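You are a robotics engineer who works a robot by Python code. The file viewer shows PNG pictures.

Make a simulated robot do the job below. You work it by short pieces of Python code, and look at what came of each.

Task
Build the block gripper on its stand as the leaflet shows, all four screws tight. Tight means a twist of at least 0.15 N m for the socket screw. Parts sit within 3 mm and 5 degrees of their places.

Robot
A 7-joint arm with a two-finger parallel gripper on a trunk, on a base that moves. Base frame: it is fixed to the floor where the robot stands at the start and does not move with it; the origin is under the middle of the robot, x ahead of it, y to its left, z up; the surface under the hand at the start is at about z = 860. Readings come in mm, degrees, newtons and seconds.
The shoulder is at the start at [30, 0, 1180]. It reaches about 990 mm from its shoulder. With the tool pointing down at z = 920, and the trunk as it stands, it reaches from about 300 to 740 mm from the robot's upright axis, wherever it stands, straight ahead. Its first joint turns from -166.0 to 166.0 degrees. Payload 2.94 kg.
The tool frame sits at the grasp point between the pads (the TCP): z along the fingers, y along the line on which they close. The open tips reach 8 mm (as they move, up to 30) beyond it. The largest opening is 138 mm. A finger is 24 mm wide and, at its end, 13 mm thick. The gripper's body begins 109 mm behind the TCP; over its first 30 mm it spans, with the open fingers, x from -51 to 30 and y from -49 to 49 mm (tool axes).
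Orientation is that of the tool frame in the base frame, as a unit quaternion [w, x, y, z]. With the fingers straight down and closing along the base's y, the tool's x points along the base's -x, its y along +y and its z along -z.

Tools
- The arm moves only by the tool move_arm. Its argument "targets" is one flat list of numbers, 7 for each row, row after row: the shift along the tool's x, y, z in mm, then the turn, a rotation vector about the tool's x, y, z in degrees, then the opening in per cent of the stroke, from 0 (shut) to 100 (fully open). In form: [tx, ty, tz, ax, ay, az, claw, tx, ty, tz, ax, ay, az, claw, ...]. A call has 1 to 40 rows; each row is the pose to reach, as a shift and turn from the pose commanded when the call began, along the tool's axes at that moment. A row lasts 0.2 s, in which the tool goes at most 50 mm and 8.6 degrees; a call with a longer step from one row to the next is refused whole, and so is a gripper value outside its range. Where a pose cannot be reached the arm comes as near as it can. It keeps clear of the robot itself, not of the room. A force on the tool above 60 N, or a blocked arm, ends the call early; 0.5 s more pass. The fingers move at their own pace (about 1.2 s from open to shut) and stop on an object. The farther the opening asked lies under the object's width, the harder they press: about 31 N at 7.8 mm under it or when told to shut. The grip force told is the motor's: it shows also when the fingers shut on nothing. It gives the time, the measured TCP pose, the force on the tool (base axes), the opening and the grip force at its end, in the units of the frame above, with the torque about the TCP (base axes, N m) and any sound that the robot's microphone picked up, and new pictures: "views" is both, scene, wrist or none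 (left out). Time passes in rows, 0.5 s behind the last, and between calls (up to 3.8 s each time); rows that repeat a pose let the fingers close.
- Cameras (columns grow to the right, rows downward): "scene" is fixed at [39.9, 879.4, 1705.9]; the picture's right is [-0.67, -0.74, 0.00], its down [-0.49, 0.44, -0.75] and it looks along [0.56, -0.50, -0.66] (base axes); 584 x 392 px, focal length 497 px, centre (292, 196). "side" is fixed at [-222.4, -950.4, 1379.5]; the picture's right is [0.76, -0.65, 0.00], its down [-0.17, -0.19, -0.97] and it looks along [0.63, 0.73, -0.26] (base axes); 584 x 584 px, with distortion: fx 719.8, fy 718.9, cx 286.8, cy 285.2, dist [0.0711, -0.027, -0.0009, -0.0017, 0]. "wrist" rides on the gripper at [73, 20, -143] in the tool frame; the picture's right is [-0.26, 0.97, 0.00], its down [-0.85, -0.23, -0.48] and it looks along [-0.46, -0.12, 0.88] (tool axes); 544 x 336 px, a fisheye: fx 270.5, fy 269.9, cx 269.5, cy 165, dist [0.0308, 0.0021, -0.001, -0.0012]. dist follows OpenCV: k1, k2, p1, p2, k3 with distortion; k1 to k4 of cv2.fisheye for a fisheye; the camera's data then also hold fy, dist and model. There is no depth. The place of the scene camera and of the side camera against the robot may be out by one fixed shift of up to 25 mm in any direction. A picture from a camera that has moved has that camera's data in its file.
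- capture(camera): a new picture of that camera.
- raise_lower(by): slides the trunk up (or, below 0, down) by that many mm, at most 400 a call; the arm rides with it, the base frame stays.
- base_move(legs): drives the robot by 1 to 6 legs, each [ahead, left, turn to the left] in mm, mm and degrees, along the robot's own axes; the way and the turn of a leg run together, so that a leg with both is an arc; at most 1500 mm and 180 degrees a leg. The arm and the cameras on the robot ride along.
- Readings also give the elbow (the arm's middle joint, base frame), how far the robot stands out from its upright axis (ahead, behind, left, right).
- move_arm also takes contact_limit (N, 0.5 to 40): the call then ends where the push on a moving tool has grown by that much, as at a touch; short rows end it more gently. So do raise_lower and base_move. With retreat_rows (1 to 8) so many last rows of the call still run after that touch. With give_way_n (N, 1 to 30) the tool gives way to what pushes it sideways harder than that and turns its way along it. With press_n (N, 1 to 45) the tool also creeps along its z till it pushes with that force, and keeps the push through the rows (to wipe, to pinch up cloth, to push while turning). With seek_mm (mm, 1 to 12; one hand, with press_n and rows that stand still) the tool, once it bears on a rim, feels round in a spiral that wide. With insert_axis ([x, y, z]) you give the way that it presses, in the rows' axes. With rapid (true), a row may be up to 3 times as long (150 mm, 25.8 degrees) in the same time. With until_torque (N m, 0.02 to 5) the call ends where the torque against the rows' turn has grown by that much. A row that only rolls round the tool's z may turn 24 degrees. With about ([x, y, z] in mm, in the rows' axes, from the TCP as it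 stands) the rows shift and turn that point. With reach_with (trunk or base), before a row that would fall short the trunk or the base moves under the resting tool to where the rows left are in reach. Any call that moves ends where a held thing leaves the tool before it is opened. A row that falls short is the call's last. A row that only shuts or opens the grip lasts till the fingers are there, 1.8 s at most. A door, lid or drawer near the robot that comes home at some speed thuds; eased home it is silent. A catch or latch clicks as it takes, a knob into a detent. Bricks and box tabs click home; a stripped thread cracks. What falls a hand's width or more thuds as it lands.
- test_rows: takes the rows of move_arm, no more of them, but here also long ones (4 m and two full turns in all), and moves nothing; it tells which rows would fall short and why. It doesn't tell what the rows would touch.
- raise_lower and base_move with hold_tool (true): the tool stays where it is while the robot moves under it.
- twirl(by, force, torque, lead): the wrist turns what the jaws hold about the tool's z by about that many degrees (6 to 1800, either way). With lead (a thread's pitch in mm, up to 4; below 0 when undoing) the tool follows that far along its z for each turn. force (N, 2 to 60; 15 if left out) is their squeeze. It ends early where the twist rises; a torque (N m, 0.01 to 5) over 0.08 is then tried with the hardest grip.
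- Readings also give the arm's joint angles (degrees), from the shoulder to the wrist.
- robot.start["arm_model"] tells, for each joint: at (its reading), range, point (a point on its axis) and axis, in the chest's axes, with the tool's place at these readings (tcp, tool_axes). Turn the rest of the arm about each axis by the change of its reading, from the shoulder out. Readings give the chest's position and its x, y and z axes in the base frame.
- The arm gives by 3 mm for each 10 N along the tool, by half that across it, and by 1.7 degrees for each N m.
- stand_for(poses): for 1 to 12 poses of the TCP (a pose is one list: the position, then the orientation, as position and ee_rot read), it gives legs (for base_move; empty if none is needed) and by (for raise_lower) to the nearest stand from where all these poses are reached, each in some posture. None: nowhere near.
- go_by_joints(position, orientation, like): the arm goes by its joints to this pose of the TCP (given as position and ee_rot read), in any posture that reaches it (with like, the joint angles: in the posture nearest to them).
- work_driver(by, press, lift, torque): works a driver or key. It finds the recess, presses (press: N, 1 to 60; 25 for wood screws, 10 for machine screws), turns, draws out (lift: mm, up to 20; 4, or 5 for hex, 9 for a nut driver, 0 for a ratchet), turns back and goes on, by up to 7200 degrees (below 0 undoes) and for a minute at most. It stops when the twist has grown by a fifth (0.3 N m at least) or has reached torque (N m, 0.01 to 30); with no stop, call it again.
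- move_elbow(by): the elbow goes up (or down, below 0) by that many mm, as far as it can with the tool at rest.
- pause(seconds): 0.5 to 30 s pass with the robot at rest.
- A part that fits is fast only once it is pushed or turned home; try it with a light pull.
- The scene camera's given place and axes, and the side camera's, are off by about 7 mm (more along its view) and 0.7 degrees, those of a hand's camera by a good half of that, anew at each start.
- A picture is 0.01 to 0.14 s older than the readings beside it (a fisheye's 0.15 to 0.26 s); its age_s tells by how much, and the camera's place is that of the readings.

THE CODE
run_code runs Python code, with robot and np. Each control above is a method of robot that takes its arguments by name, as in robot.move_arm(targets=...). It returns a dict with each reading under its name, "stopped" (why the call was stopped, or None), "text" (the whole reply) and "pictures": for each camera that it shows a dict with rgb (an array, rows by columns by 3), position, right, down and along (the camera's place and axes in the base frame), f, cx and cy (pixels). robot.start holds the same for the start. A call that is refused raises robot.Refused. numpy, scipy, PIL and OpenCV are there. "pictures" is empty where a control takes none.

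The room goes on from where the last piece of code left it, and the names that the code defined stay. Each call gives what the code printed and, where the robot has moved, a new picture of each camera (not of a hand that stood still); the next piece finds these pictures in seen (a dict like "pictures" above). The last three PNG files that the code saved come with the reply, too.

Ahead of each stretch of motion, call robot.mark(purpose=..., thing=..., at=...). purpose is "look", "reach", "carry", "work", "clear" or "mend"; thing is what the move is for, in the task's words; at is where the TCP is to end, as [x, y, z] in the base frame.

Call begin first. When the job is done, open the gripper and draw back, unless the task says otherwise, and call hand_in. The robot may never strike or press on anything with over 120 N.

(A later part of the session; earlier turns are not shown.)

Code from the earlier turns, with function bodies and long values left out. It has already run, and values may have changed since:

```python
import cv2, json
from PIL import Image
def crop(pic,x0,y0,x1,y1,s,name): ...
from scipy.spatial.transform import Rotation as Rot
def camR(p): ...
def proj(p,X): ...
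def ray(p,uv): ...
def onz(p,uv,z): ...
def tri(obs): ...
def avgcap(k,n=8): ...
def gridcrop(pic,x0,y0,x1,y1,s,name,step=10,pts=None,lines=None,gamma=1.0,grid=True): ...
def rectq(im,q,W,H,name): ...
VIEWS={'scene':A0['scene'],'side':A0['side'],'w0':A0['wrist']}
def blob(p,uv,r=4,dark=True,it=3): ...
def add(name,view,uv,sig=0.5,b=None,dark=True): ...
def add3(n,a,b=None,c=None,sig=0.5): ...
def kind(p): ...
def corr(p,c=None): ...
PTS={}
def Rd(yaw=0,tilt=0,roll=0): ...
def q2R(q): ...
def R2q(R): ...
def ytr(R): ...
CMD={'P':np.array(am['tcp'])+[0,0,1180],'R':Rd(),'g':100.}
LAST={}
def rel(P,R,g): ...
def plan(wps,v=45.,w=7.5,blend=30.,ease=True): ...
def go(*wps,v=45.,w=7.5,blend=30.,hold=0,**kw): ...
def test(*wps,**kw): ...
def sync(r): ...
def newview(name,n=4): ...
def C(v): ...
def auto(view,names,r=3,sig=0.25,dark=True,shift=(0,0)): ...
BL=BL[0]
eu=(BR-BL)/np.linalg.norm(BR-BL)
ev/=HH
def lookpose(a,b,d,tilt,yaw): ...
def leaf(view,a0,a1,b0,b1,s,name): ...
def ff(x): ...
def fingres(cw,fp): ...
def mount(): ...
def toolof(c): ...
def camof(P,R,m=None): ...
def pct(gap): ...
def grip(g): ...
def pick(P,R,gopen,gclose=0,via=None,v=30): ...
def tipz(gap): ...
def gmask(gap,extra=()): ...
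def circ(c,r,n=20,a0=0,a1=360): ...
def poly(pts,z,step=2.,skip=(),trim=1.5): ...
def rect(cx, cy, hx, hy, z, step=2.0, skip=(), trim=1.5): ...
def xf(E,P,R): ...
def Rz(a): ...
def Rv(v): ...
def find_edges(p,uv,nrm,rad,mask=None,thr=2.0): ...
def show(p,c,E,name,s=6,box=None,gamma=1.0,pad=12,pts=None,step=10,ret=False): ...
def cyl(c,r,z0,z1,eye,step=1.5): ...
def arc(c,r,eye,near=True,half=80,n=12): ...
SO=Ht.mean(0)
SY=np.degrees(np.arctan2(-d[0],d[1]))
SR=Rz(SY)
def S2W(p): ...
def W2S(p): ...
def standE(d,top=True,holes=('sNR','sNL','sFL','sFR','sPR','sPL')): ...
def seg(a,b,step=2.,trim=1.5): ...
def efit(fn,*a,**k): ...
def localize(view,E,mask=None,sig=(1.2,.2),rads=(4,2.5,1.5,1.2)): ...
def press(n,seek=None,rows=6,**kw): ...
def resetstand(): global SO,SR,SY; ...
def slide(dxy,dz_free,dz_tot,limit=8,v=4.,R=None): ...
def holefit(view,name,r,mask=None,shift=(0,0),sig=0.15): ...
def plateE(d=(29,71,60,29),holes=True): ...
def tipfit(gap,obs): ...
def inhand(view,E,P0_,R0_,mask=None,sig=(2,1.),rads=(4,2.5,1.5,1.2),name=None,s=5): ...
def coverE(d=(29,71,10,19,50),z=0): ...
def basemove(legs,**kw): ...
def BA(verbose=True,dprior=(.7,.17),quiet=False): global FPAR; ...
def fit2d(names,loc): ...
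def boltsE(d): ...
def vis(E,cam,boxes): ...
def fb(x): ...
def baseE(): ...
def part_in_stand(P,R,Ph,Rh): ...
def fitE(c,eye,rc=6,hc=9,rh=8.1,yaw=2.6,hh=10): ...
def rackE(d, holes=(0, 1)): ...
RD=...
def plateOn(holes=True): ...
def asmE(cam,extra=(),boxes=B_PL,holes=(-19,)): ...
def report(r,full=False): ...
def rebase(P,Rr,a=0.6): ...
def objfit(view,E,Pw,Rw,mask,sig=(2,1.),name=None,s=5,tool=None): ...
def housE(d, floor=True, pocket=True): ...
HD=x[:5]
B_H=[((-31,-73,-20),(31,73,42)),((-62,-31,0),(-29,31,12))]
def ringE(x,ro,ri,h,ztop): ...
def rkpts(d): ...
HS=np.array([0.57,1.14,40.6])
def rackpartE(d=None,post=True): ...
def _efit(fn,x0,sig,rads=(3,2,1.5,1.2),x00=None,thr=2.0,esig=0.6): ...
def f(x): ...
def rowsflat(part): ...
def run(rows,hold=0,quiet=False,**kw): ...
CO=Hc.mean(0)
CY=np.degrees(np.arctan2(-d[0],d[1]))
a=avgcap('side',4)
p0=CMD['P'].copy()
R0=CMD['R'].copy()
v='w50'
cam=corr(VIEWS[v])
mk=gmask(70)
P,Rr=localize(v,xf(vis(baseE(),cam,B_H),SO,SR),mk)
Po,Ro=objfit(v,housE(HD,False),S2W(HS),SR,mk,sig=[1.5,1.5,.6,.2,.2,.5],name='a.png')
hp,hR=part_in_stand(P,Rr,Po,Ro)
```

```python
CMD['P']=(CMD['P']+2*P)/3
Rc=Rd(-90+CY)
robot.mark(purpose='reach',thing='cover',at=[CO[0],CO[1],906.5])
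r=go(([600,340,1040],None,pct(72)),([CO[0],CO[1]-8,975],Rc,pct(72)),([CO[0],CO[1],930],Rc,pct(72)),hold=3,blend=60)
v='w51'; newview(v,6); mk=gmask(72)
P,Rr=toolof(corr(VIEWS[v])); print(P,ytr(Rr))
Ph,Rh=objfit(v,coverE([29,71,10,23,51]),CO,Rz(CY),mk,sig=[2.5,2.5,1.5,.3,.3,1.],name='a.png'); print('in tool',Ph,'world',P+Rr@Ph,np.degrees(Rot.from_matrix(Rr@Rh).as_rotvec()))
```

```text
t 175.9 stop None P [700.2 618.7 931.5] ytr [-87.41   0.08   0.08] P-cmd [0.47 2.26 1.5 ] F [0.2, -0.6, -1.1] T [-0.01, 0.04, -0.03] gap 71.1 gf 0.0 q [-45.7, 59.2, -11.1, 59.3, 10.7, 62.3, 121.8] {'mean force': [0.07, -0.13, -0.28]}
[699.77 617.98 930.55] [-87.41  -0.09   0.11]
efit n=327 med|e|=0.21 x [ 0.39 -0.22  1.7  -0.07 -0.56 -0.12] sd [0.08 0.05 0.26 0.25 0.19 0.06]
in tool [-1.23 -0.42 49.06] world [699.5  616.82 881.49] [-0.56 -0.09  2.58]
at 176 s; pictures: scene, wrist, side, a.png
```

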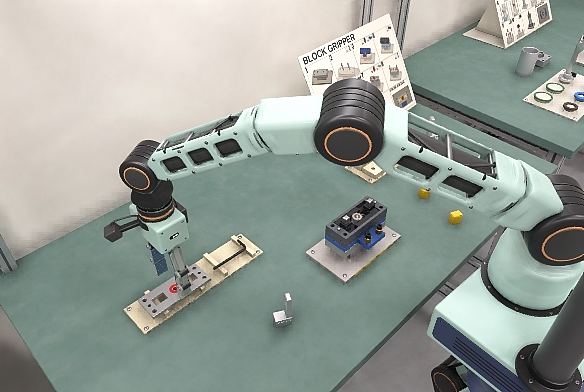

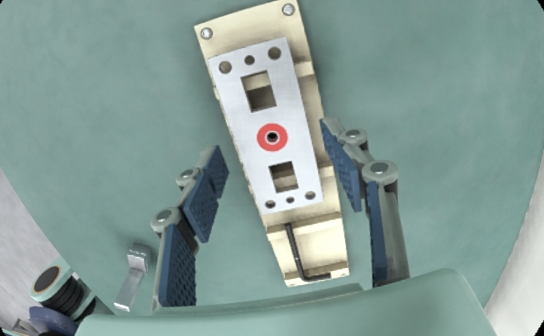

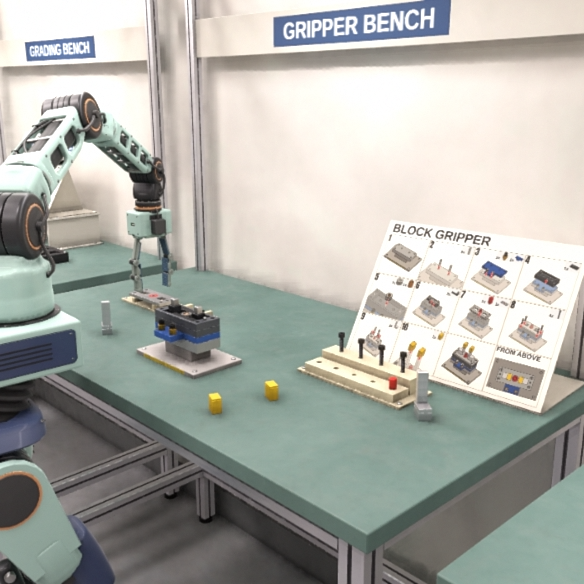

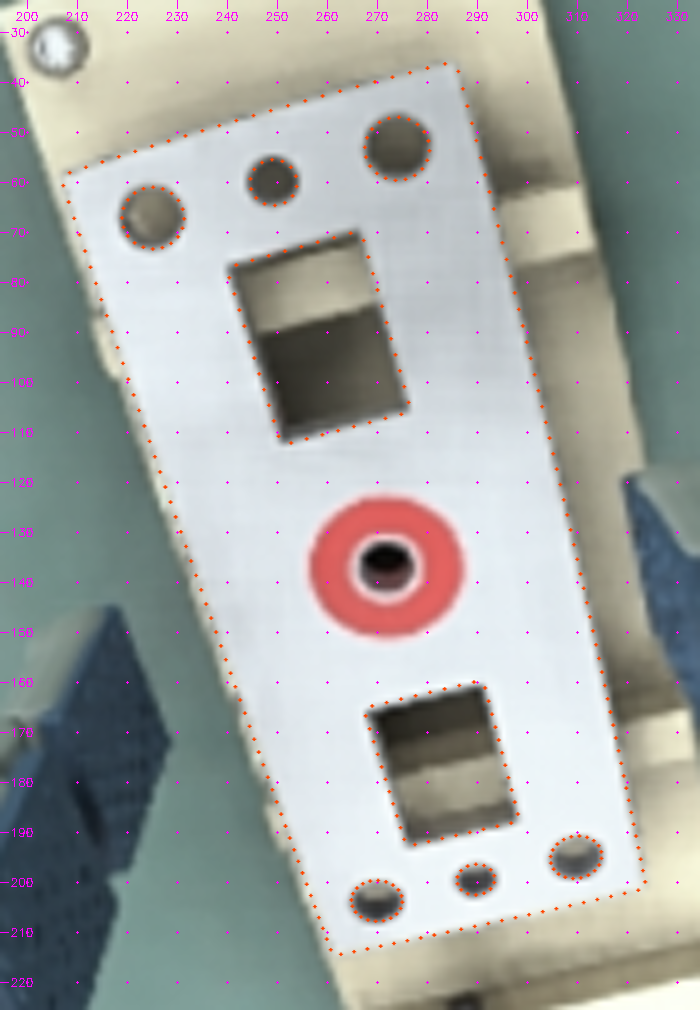

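```python
p=VIEWS['w51']; m=mount()
def fE(x): return np.vstack([seg([-8,-51,-x[0]],[8,-51,-x[0]],1),seg([-8,-51+x[1],0],[8,-51+x[1],0],1)])
x=efit(lambda x:[(p,m,xf(fE(x),Ph,Rh),None)],[7,0],[3,1],(2.5,1.5,1.2))
E=np.vstack([seg([-10,-51,-t],[10,-51,-t],1) for t in (6,8,10)]+[seg([-10,23,-t],[10,23,-t],1) for t in (6,8,10)]+[circ([0,0,0],r,30) for r in (3,4,5)])
show(p,m,xf(E,Ph,Rh),'a.png',s=9,box=(235,90,310,205),gamma=.8)
```

```text
efit n=32 med|e|=0.14 x [ 7.75 -0.13] sd [0.3  0.17]
at 176 s; pictures: a.png
```

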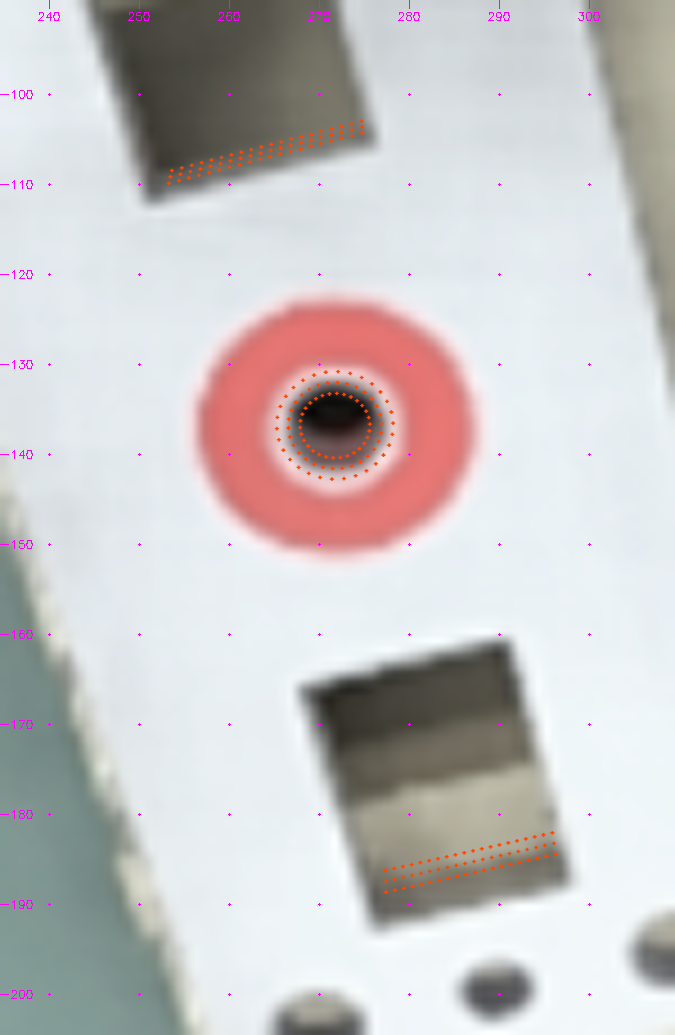

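```python
tg=CMD['P']+[-0.2,-0.9,-25.8]
robot.mark(purpose='reach',thing='cover',at=list(tg))
r=go((tg,None,pct(66)),v=14,hold=2)
v='w52'; newview(v,4); mk=gmask(66)
P,Rr=toolof(corr(VIEWS[v]))
Ph,Rh=inhand(v,coverE([29,71,10,23,51]),Ph-[-1.,-.3,25.8],Rh,mk,sig=[1.5,1.5,1.5,.3,.3,.5],name='a.png'); print('in tool',Ph)
```

```text
t 177.2 stop None P [698.1 616.6 906.4] ytr [-87.41   0.08  -0.08] P-cmd [-1.43  1.06  2.2 ] F [0.4, -0.5, 0.5] T [0.0, -0.01, -0.03] gap 66.1 gf 0.0 q [-45.7, 61.0, -10.9, 60.2, 11.0, 59.6, 121.5] {'mean force': [-0.61, 0.36, 0.06]}
efit n=338 med|e|=0.22 x [ 0.5   1.2   0.13  0.1   0.02 -0.01] sd [0.07 0.04 0.21 0.24 0.16 0.05]
in tool [ 0.27  1.08 23.38]
at 177 s; pictures: scene, wrist, side, a.png
```

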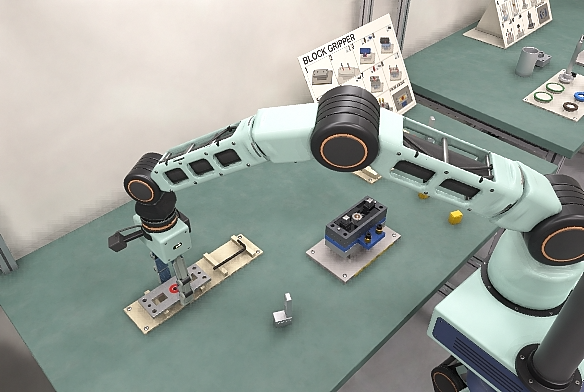

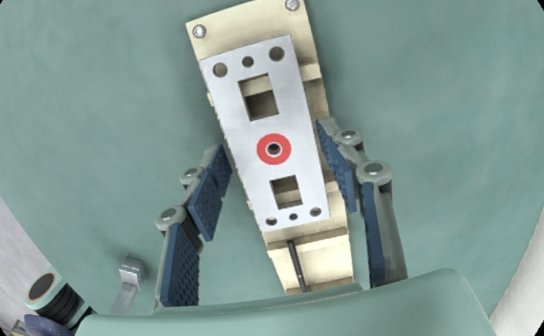

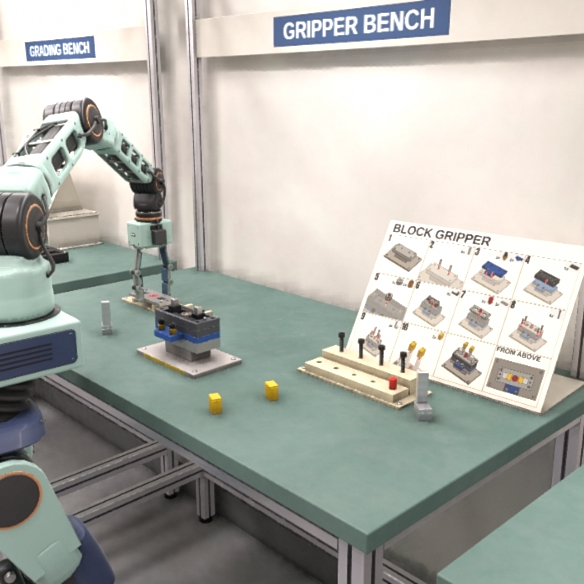

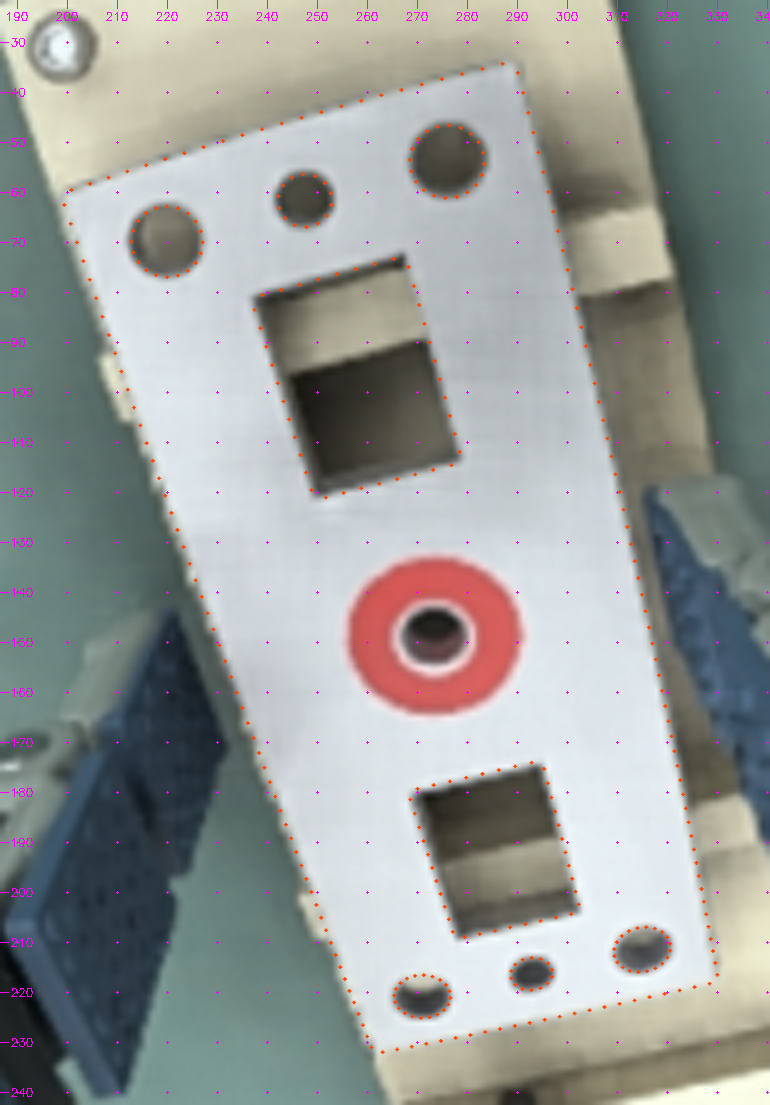

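```python
p0=CMD['P']+[0.3,0,-0.3]; R0=CMD['R'].copy()
r=run([(p0,R0,pct(61)),(p0,R0,pct(57)),(p0,R0,pct(53))],hold=3)
if r['finger_gap']>54 and r['grip_force']>10:
    robot.mark(purpose='carry',thing='cover',at=list(S2W([0.5,1.1,72])))
    r=go((p0+[0,0,25],None,None),v=12,hold=1)
v='w53'; newview(v,4); mk=gmask(58)
Ph,Rh=inhand(v,coverE([29,71,10,23,51]),Ph-[0,1,0],Rh,mk,sig=[1.5,1.5,1.5,1.5,1.5,1.],name='a.png'); print('in tool',Ph,np.degrees(Rot.from_matrix(CMD['R']@Rh).as_rotvec()))
```

```text
t 178.9 stop None P [698.3 616.7 906.6] ytr [-87.41   0.08  -0.08] P-cmd [-1.53  1.16  2.7 ] F [0.3, 0.8, 3.0] T [-0.1, 0.04, -0.05] gap 57.7 gf 18.3 q [-45.7, 61.1, -10.9, 60.1, 11.0, 59.7, 121.5] {'mean force': [0.2, -0.24, 2.0]}
t 180.3 stop None P [699.3 616.1 930.4] ytr [-87.41   0.08  -0.08] P-cmd [-0.53  0.56  1.5 ] F [-0.2, -0.2, -1.0] T [0.02, 0.01, 0.02] gap 57.7 gf 18.5 q [-45.8, 58.8, -11.2, 60.3, 10.8, 61.8, 121.6] {}
efit n=292 med|e|=0.17 x [-0.33 -0.37  0.5  -0.05 -0.13 -0.1 ] sd [0.08 0.05 0.23 0.39 0.19 0.05]
in tool [-0.05 -0.29 23.89] [-0.76  0.07  2.55]
at 180 s; pictures: scene, wrist, side, a.png
```

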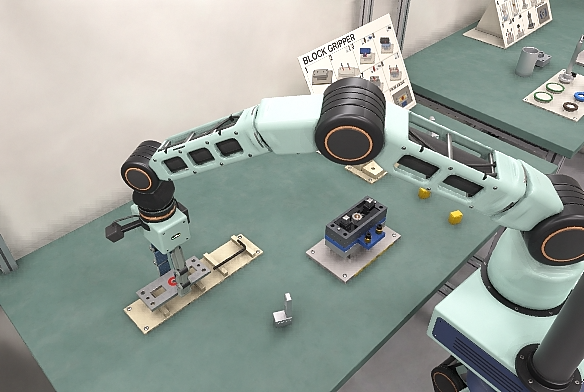

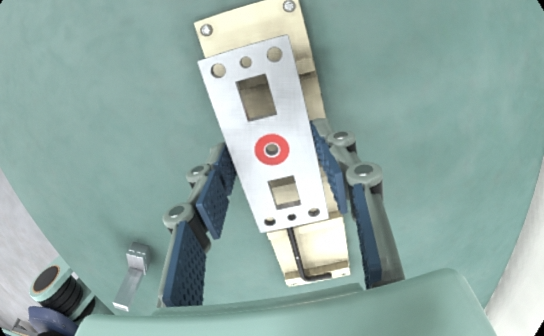

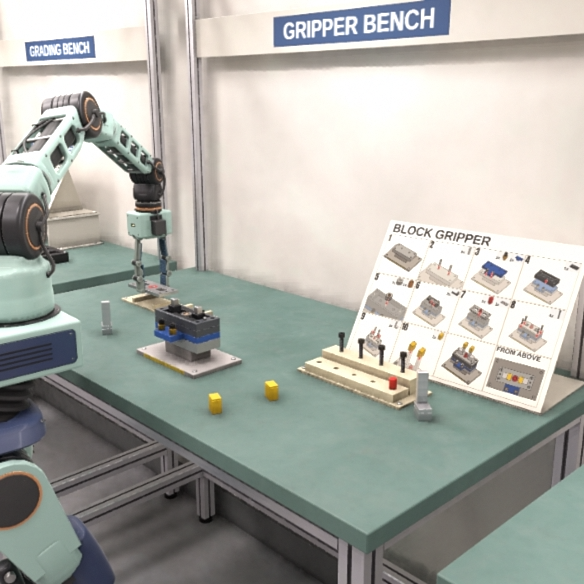

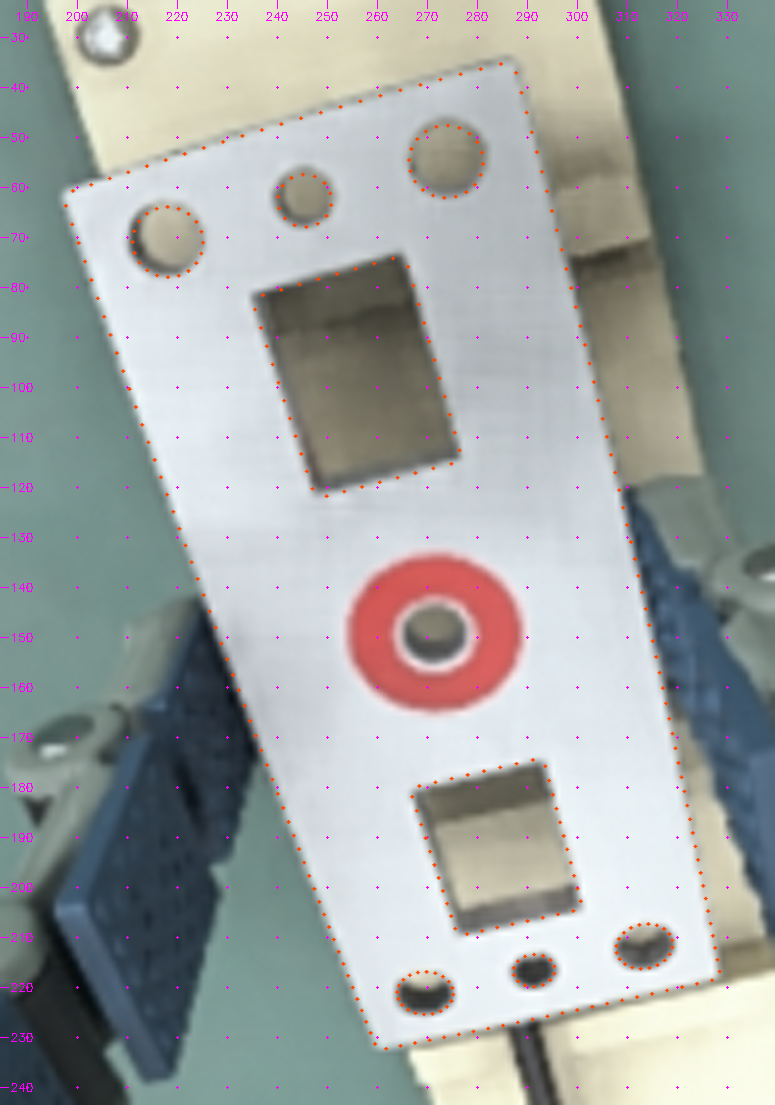

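```python
Rt=Rd(-90+SY+0.05)
def tool_for(ps,Ph,R): return S2W(ps)-R@Ph
t1=tool_for([0.7,1.1,8+57.5],Ph,Rt)
robot.mark(purpose='carry',thing='cover',at=list(t1+[0,0,-16]))
r=go(([690,590,1010],None,None),([t1[0]+25,t1[1]+80,1040],Rt,None),([t1[0],t1[1],1032],Rt,None),([t1[0],t1[1],1019],Rt,None),v=38,blend=50,hold=1)
v='w54'; newview(v,4)
def covmask(Ph,Rh,gap=58): return gmask(gap,[np.array([[x,y,z] for x in(-29.5,29.5) for y in(-71.5,71.5) for z in(0,-8)])@Rh.T+Ph])
Ph,Rh=inhand(v,coverE([29,71,10,23,51]),Ph,Rh,gmask(58),sig=[1.,1.,1.,1.5,1.5,1.],name='a.png')
cam=corr(VIEWS[v]); P,Rr=localize(v,xf(vis(baseE(),cam,B_H),SO,SR),covmask(Ph,Rh)); part_in_stand(P,Rr,Ph,Rh)
show(VIEWS[v],VIEWS[v]['cam'],xf(np.vstack([vis(baseE(),cam,B_H),xf(housE(HD,False),np.array(hp),np.eye(3))]),SO,SR),'b.png',s=4)
```

```text
t 183.8 stop None P [ 549.4  234.  1020.3] ytr [-87.41   0.08  -0.08] P-cmd [-3.17  0.15  1.3 ] F [0.5, -0.2, -0.9] T [-0.01, -0.04, 0.02] gap 57.7 gf 18.6 q [-26.3, 10.3, -22.0, 128.4, 5.6, 42.1, 87.2] {}
efit n=298 med|e|=0.17 x [ 0.3   0.01 -0.17 -0.28 -0.23 -0.08] sd [0.07 0.05 0.22 0.36 0.17 0.05]
efit n=120 med|e|=0.10 x [ 0.7  -0.31 -1.64 -0.08 -0.07 -0.15] sd [0.53 0.49 0.56 0.18 0.18 0.09]
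w54 tool [ 551.41  234.05 1020.  ] ytr [-87.43   0.15   0.2 ] in stand [ -0.16   1.41 106.35] est-cmd [-1.16  0.2   1.  ]
part in stand [-0.35  1.6  82.63] rot [-1.14 -0.39  0.1 ]
at 184 s; pictures: scene, wrist, side, a.png, b.png
```

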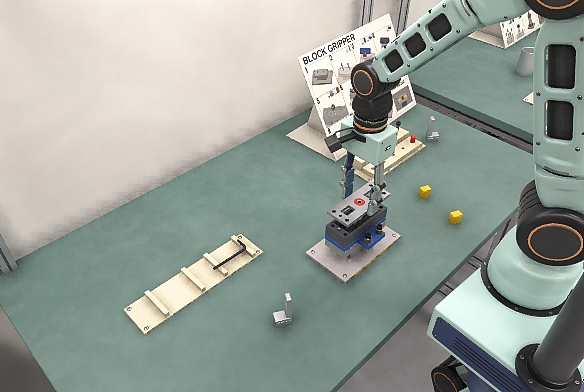

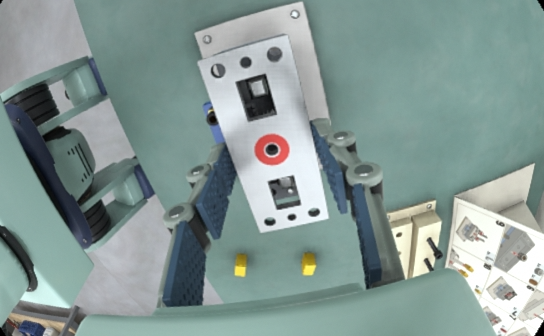

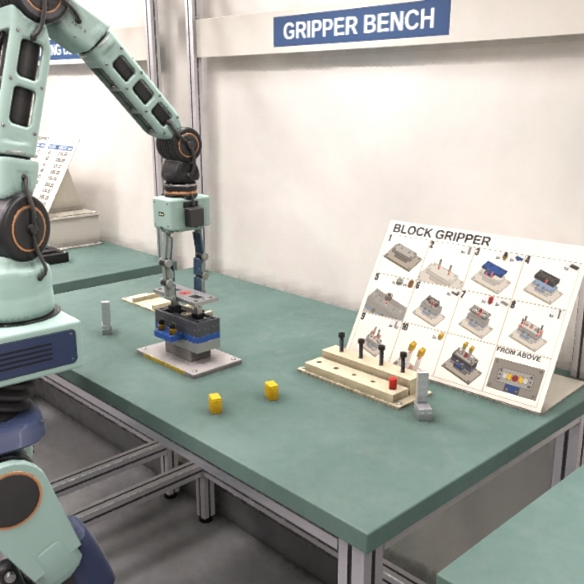

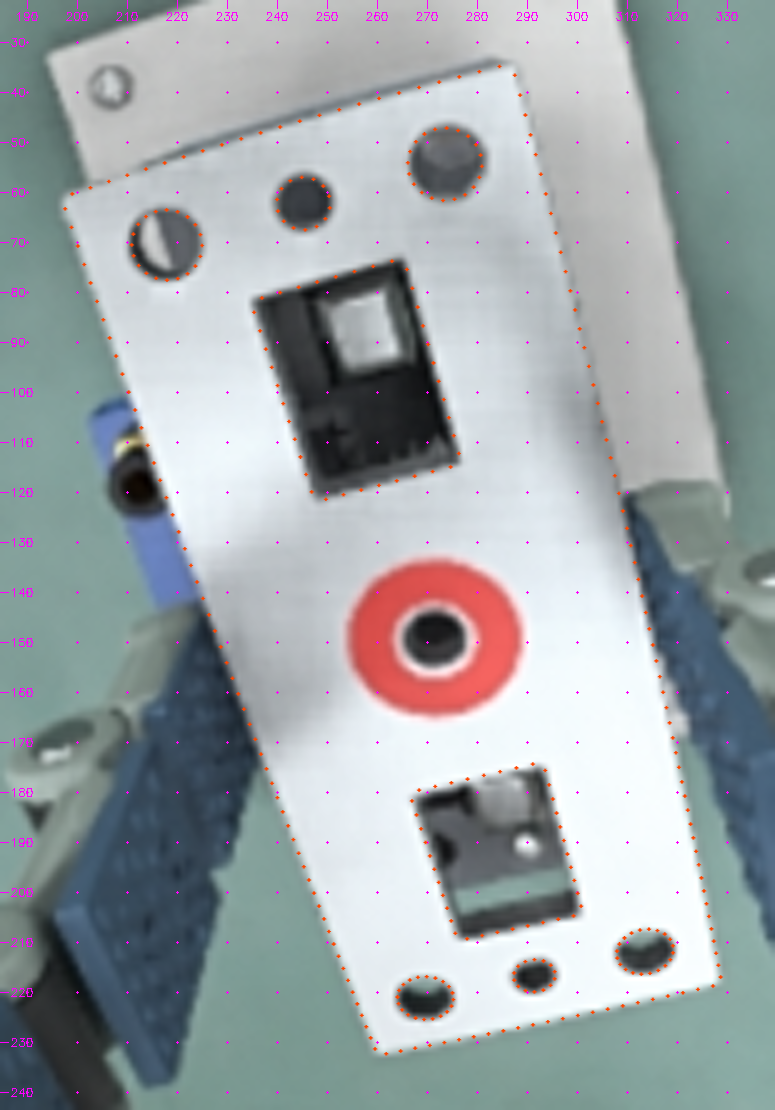

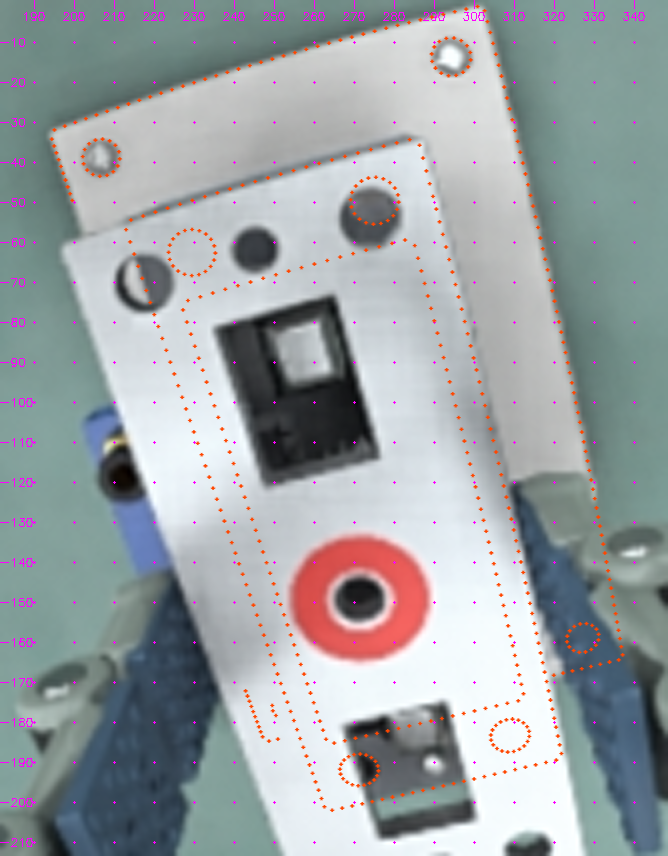

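```python
r=go((CMD['P']+SR@np.array([0.6,-0.3,-18.5]),None,None),v=9,hold=2)
v='w55'; newview(v,6)
Ph,Rh=inhand(v,coverE([29,71,10,23,51]),Ph,Rh,gmask(58),sig=[1.,1.,1.,1.5,1.5,1.])
cam=corr(VIEWS[v]); P,Rr=localize(v,xf(vis(baseE(),cam,B_H),SO,SR),covmask(Ph,Rh)); part_in_stand(P,Rr,Ph,Rh)
posts=np.vstack([rect(1.63,41.12,5.3,5.3,64,1.2,trim=1),rect(0.07,-38.28,5.3,5.3,64,1.2,trim=1),circ([hp[0],hp[1]+61,hp[2]+4.5],3),circ([hp[0],hp[1]-61,hp[2]+4.5],3)])
show(VIEWS[v],VIEWS[v]['cam'],xf(np.vstack([vis(baseE(),cam,B_H),posts]),SO,SR),'b.png',s=5,box=(185,0,345,240),gamma=.8)
```

```text
t 185.1 stop None P [ 551.2  233.6 1001.8] ytr [-87.41   0.08  -0.08] P-cmd [-1.98  0.02  1.3 ] F [0.8, -0.1, -0.3] T [0.06, 0.01, -0.01] gap 57.7 gf 18.6 q [-25.4, 12.9, -21.4, 129.2, 7.4, 38.9, 85.4] {'mean force': [0.01, -0.03, -1.44]}
efit n=298 med|e|=0.18 x [ 0.07  0.02 -0.17 -0.01  0.07  0.01] sd [0.06 0.05 0.22 0.36 0.17 0.05]
efit n=113 med|e|=0.09 x [-0.25 -0.49 -0.15 -0.04  0.01  0.04] sd [0.48 0.44 0.51 0.18 0.18 0.1 ]
w55 tool [ 552.7   232.89 1000.7 ] ytr [-87.43   0.04   0.13] in stand [ 1.08  0.19 87.05] est-cmd [-0.48 -0.69  0.2 ]
part in stand [ 0.87  0.49 63.51] rot [-0.96 -0.33  0.08]
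at 185 s; pictures: scene, wrist, side, b.png
```

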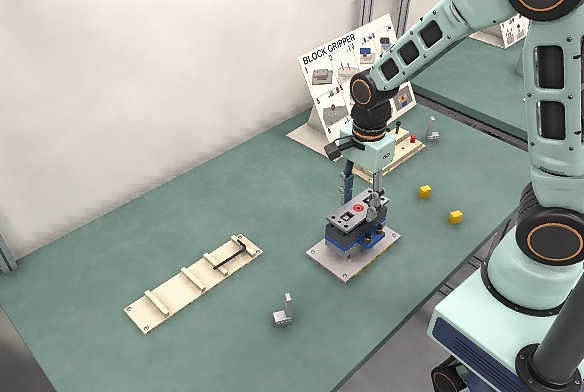

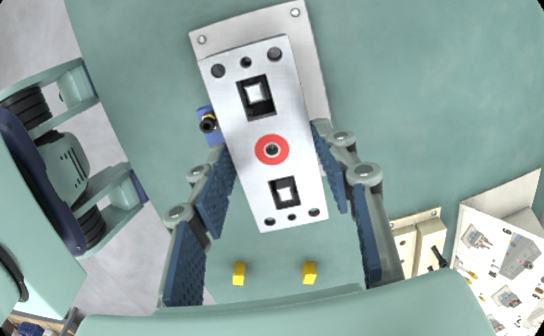

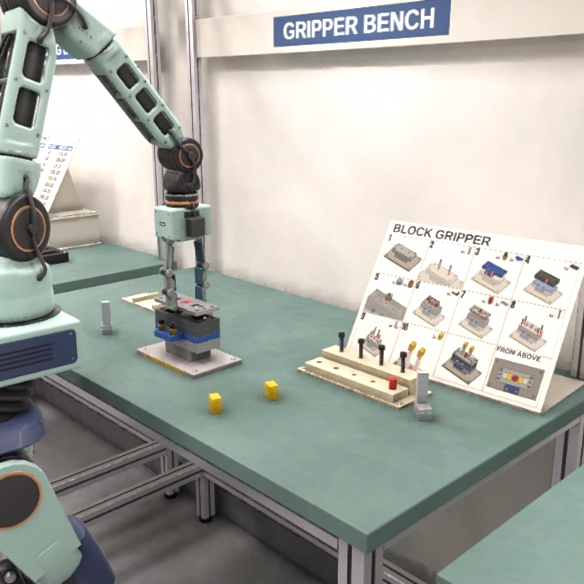

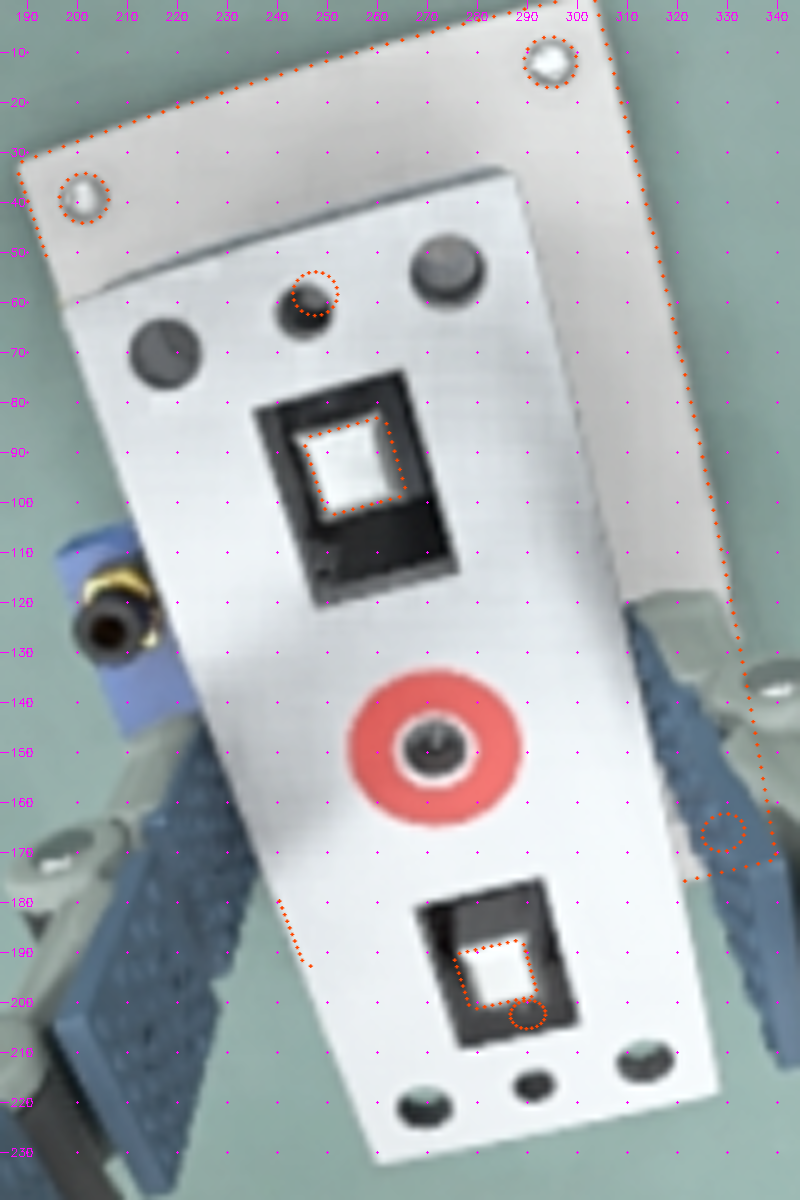

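```python
d=SR@np.array([-0.1,0.35,0])
r=slide(d[:2],4,18,limit=7,v=3)
v='w56'; newview(v,6)
Ph,Rh=inhand(v,coverE([29,71,10,23,51]),Ph,Rh,gmask(58),sig=[1.,1.,1.,1.5,1.5,1.])
cam=corr(VIEWS[v]); P,Rr=localize(v,xf(vis(baseE(),cam,B_H),SO,SR),covmask(Ph,Rh)); part_in_stand(P,Rr,Ph,Rh)
gridcrop(VIEWS[v],185,0,345,240,5,'b.png',gamma=.8,grid=False)
gridcrop(avgcap('side',6),140,270,240,360,8,'a.png',gamma=.8,grid=False)
```

```text
t 186.9 stop None P [550.7 234.7 985.2] ytr [-87.41   0.08  -0.08] P-cmd [-2.37  0.78  2.7 ] F [-1.0, -0.1, 5.6] T [-0.08, 0.04, -0.01] gap 57.7 gf 18.6 q [-24.7, 15.1, -20.7, 129.9, 9.0, 36.2, 84.1] {}
efit n=292 med|e|=0.21 x [-0.15 -0.01  0.5   0.06 -0.24  0.01] sd [0.07 0.05 0.24 0.38 0.19 0.05]
efit n=115 med|e|=0.12 x [ 0.78 -0.93  0.99 -0.01 -0.04  0.02] sd [0.44 0.38 0.42 0.17 0.19 0.08]
w56 tool [552.15 233.41 986.04] ytr [-87.36  -0.06   0.22] in stand [ 0.55  0.73 72.39] est-cmd [-0.92 -0.52  3.54]
part in stand [ 0.37  0.93 48.35] rot [-1.1  -0.37  0.14]
at 187 s; pictures: scene, wrist, side, b.png, a.png
```

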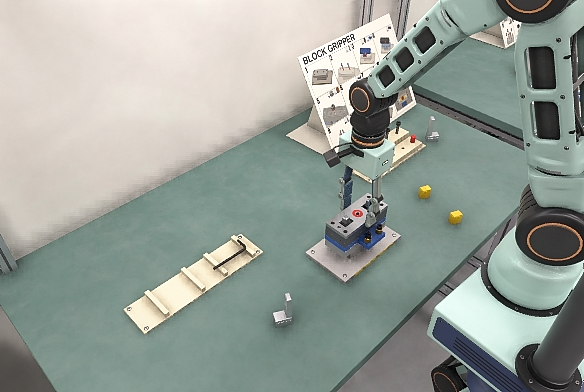

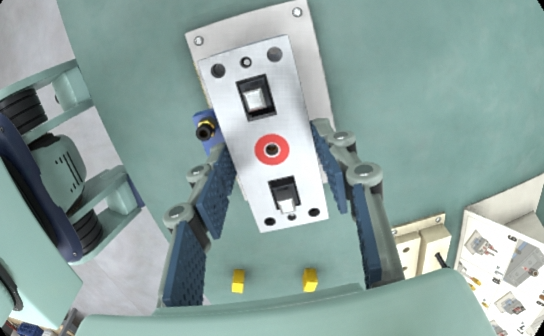

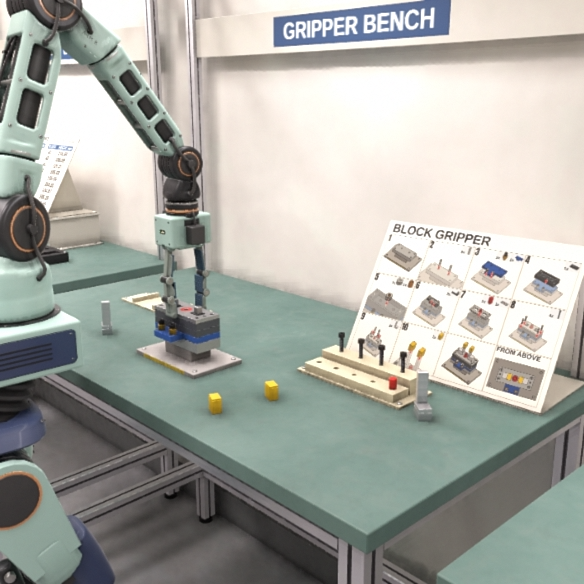

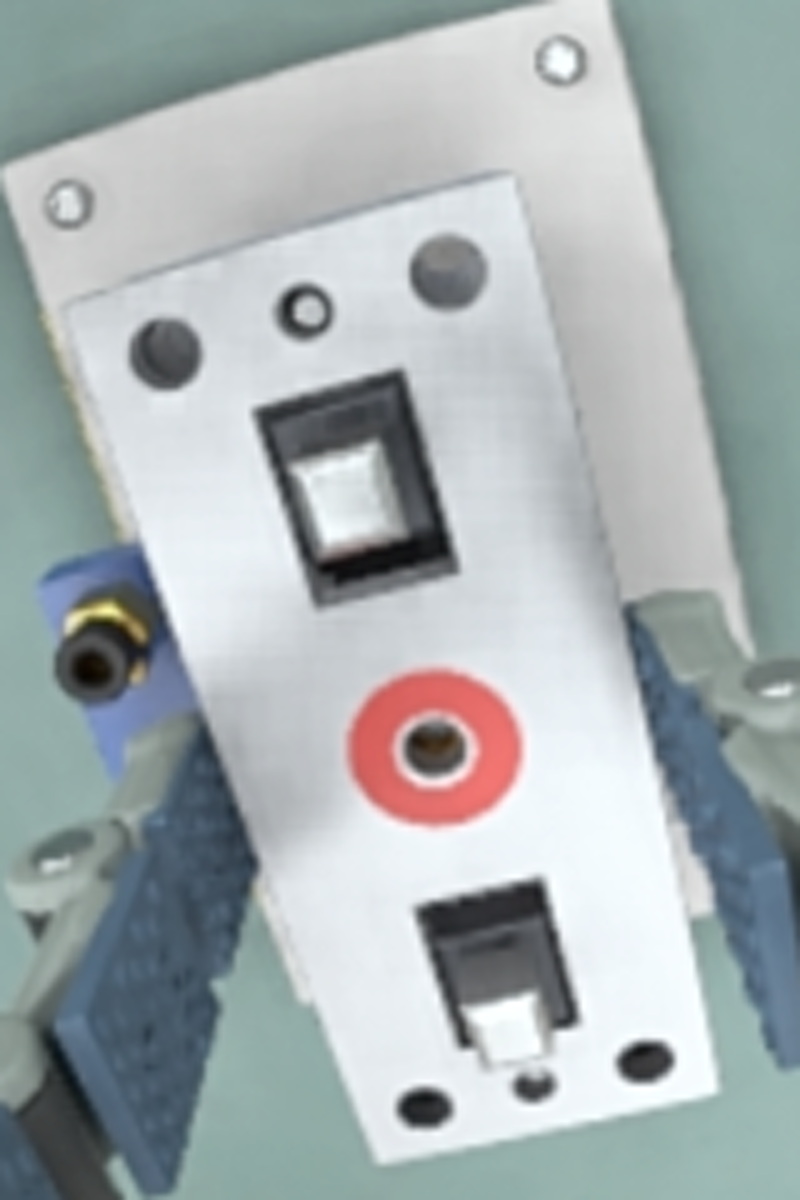

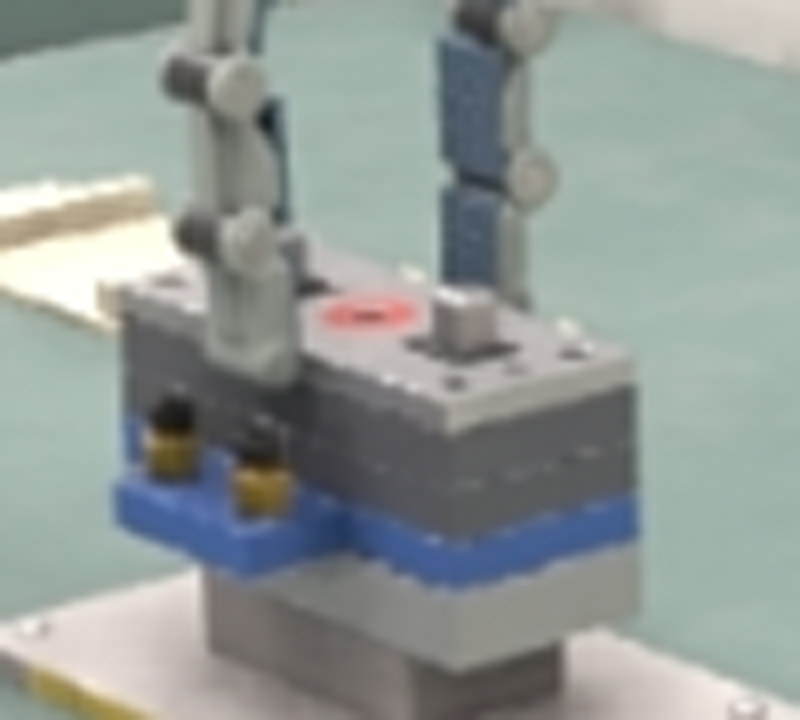

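```python
CS=np.array([0.5,1.0,48.35])
CMD['P']=(CMD['P']+2*P)/3; CMD['P'][2]=P[2]-1.0
p0=CMD['P'].copy(); p0[:2]=LAST['r']['position'][:2]; p0[:2]+=[2.0,-0.7]; R0=CMD['R'].copy(); CMD['P']=p0.copy()
robot.mark(purpose='clear',thing='cover',at=list(p0+[0,0,40]))
run([(p0,R0,pct(60)),(p0,R0,pct(68)),(p0+[0,0,1],R0,pct(70)),(p0+[0,0,7],R0,pct(70)),(p0+[0,0,22],R0,pct(70))])
K=PTS['knob']; Rk=Rd(SY)
robot.mark(purpose='reach',thing='red knob',at=[K[0],K[1],K[2]+16])
r=go((p0+[5,-15,52],None,pct(66)),([640,20,1030],Rd(-35),pct(45)),([K[0]-3,K[1]+6,975],Rk,pct(26)),([K[0],K[1],938],Rk,pct(26)),blend=45,hold=3)
v='w57'; newview(v,6); mk=gmask(26)
P,Rr=localize(v,rackE(RD),mk)
show(VIEWS[v],VIEWS[v]['cam'],np.vstack([rackE(RD),circ(K,6.5),circ([K[0],K[1],880.2],6.5)]),'a.png',s=4)
```

```text
t 189.2 stop None P [ 551.2  231.8 1003.9] ytr [-87.41   0.08   0.08] P-cmd [-1.5  -2.2  -3.14] F [-0.2, 0.6, -0.1] T [-0.05, 0.0, 0.02] gap 69.2 gf 0.1 q [-25.5, 12.2, -21.6, 129.3, 7.0, 39.4, 85.8] {}
t 192.9 stop None P [ 709.5 -180.4  935. ] ytr [ 2.64  0.23 -0.01] P-cmd [ 0.29  1.24 -3.  ] F [-0.1, 1.2, 0.7] T [0.02, 0.03, 0.0] gap 26.4 gf 0.1 q [32.3, 56.3, -7.7, 64.0, 7.4, 60.0, -43.6] {'mean force': [0.51, 0.36, -0.25]}
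efit n=363 med|e|=0.14 x [ 0.32 -1.88  0.33 -0.    0.03 -0.01] sd [0.17 0.22 0.29 0.1  0.13 0.05]
w57 tool [ 710.6  -183.62  935.23] ytr [ 2.66 -0.03  0.02] in stand [ 139.6  -423.16   21.58] est-cmd [ 1.38 -1.98 -2.77]
at 193 s; pictures: scene, wrist, side, a.png
```

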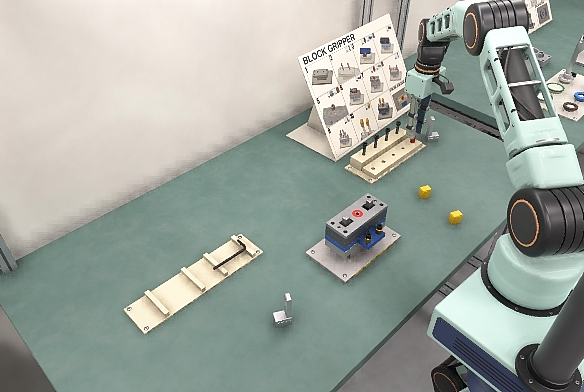

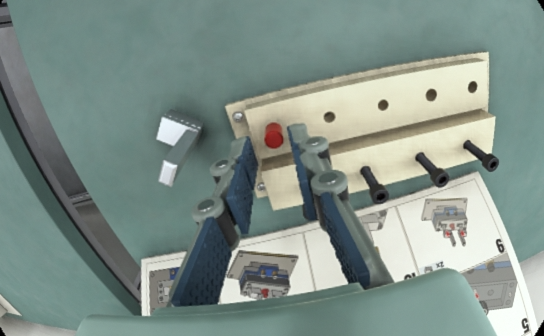

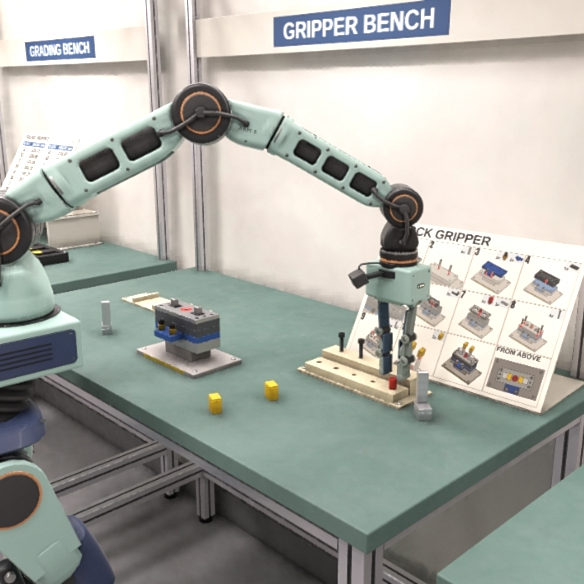

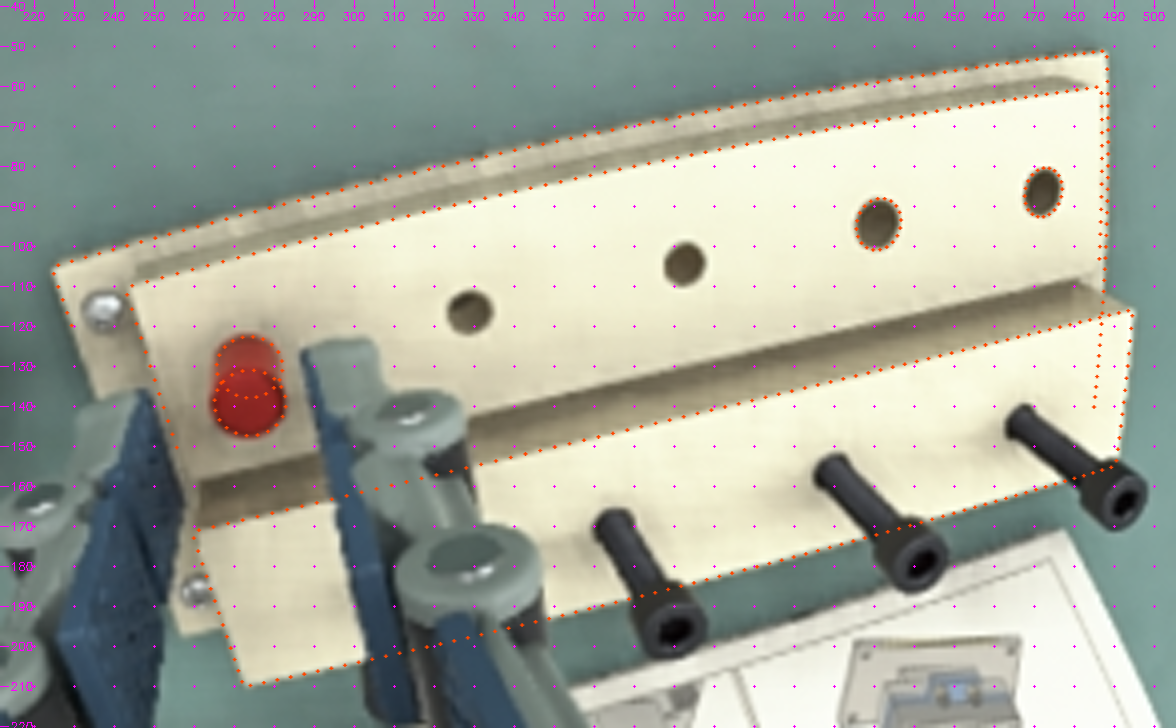

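```python
tg=CMD['P']+[-1.1,1.6,914.6-P[2]]
robot.mark(purpose='reach',thing='red knob',at=list(tg))
r=go((tg,None,pct(22)),v=11,hold=2)
v='w58'; newview(v,4); P,Rr=localize(v,rackE(RD),gmask(22)); print('knob in tool',Rr.T@(K-P))
gridcrop(VIEWS[v],230,100,320,190,8,'a.png',grid=False)
```

```text
t 194.2 stop None P [ 708.3 -180.8  915.6] ytr [ 2.64  0.23 -0.12] P-cmd [ 0.19 -0.76 -1.77] F [0.2, -0.1, -0.5] T [0.02, 0.03, -0.04] gap 21.7 gf 0.0 q [32.3, 57.7, -7.5, 64.8, 7.5, 57.8, -43.6] {'mean force': [0.31, -0.15, 0.07]}
efit n=367 med|e|=0.15 x [ 0.66 -2.81 -0.17 -0.09  0.17 -0.05] sd [0.13 0.21 0.26 0.1  0.12 0.05]
w58 tool [ 708.59 -181.74  914.85] ytr [ 2.65 -0.07 -0.04] in stand [ 137.69 -421.19    1.2 ] est-cmd [ 0.48 -1.71 -2.53]
knob in tool [-0.65  0.09 16.48]
at 194 s; pictures: scene, wrist, side, a.png
```

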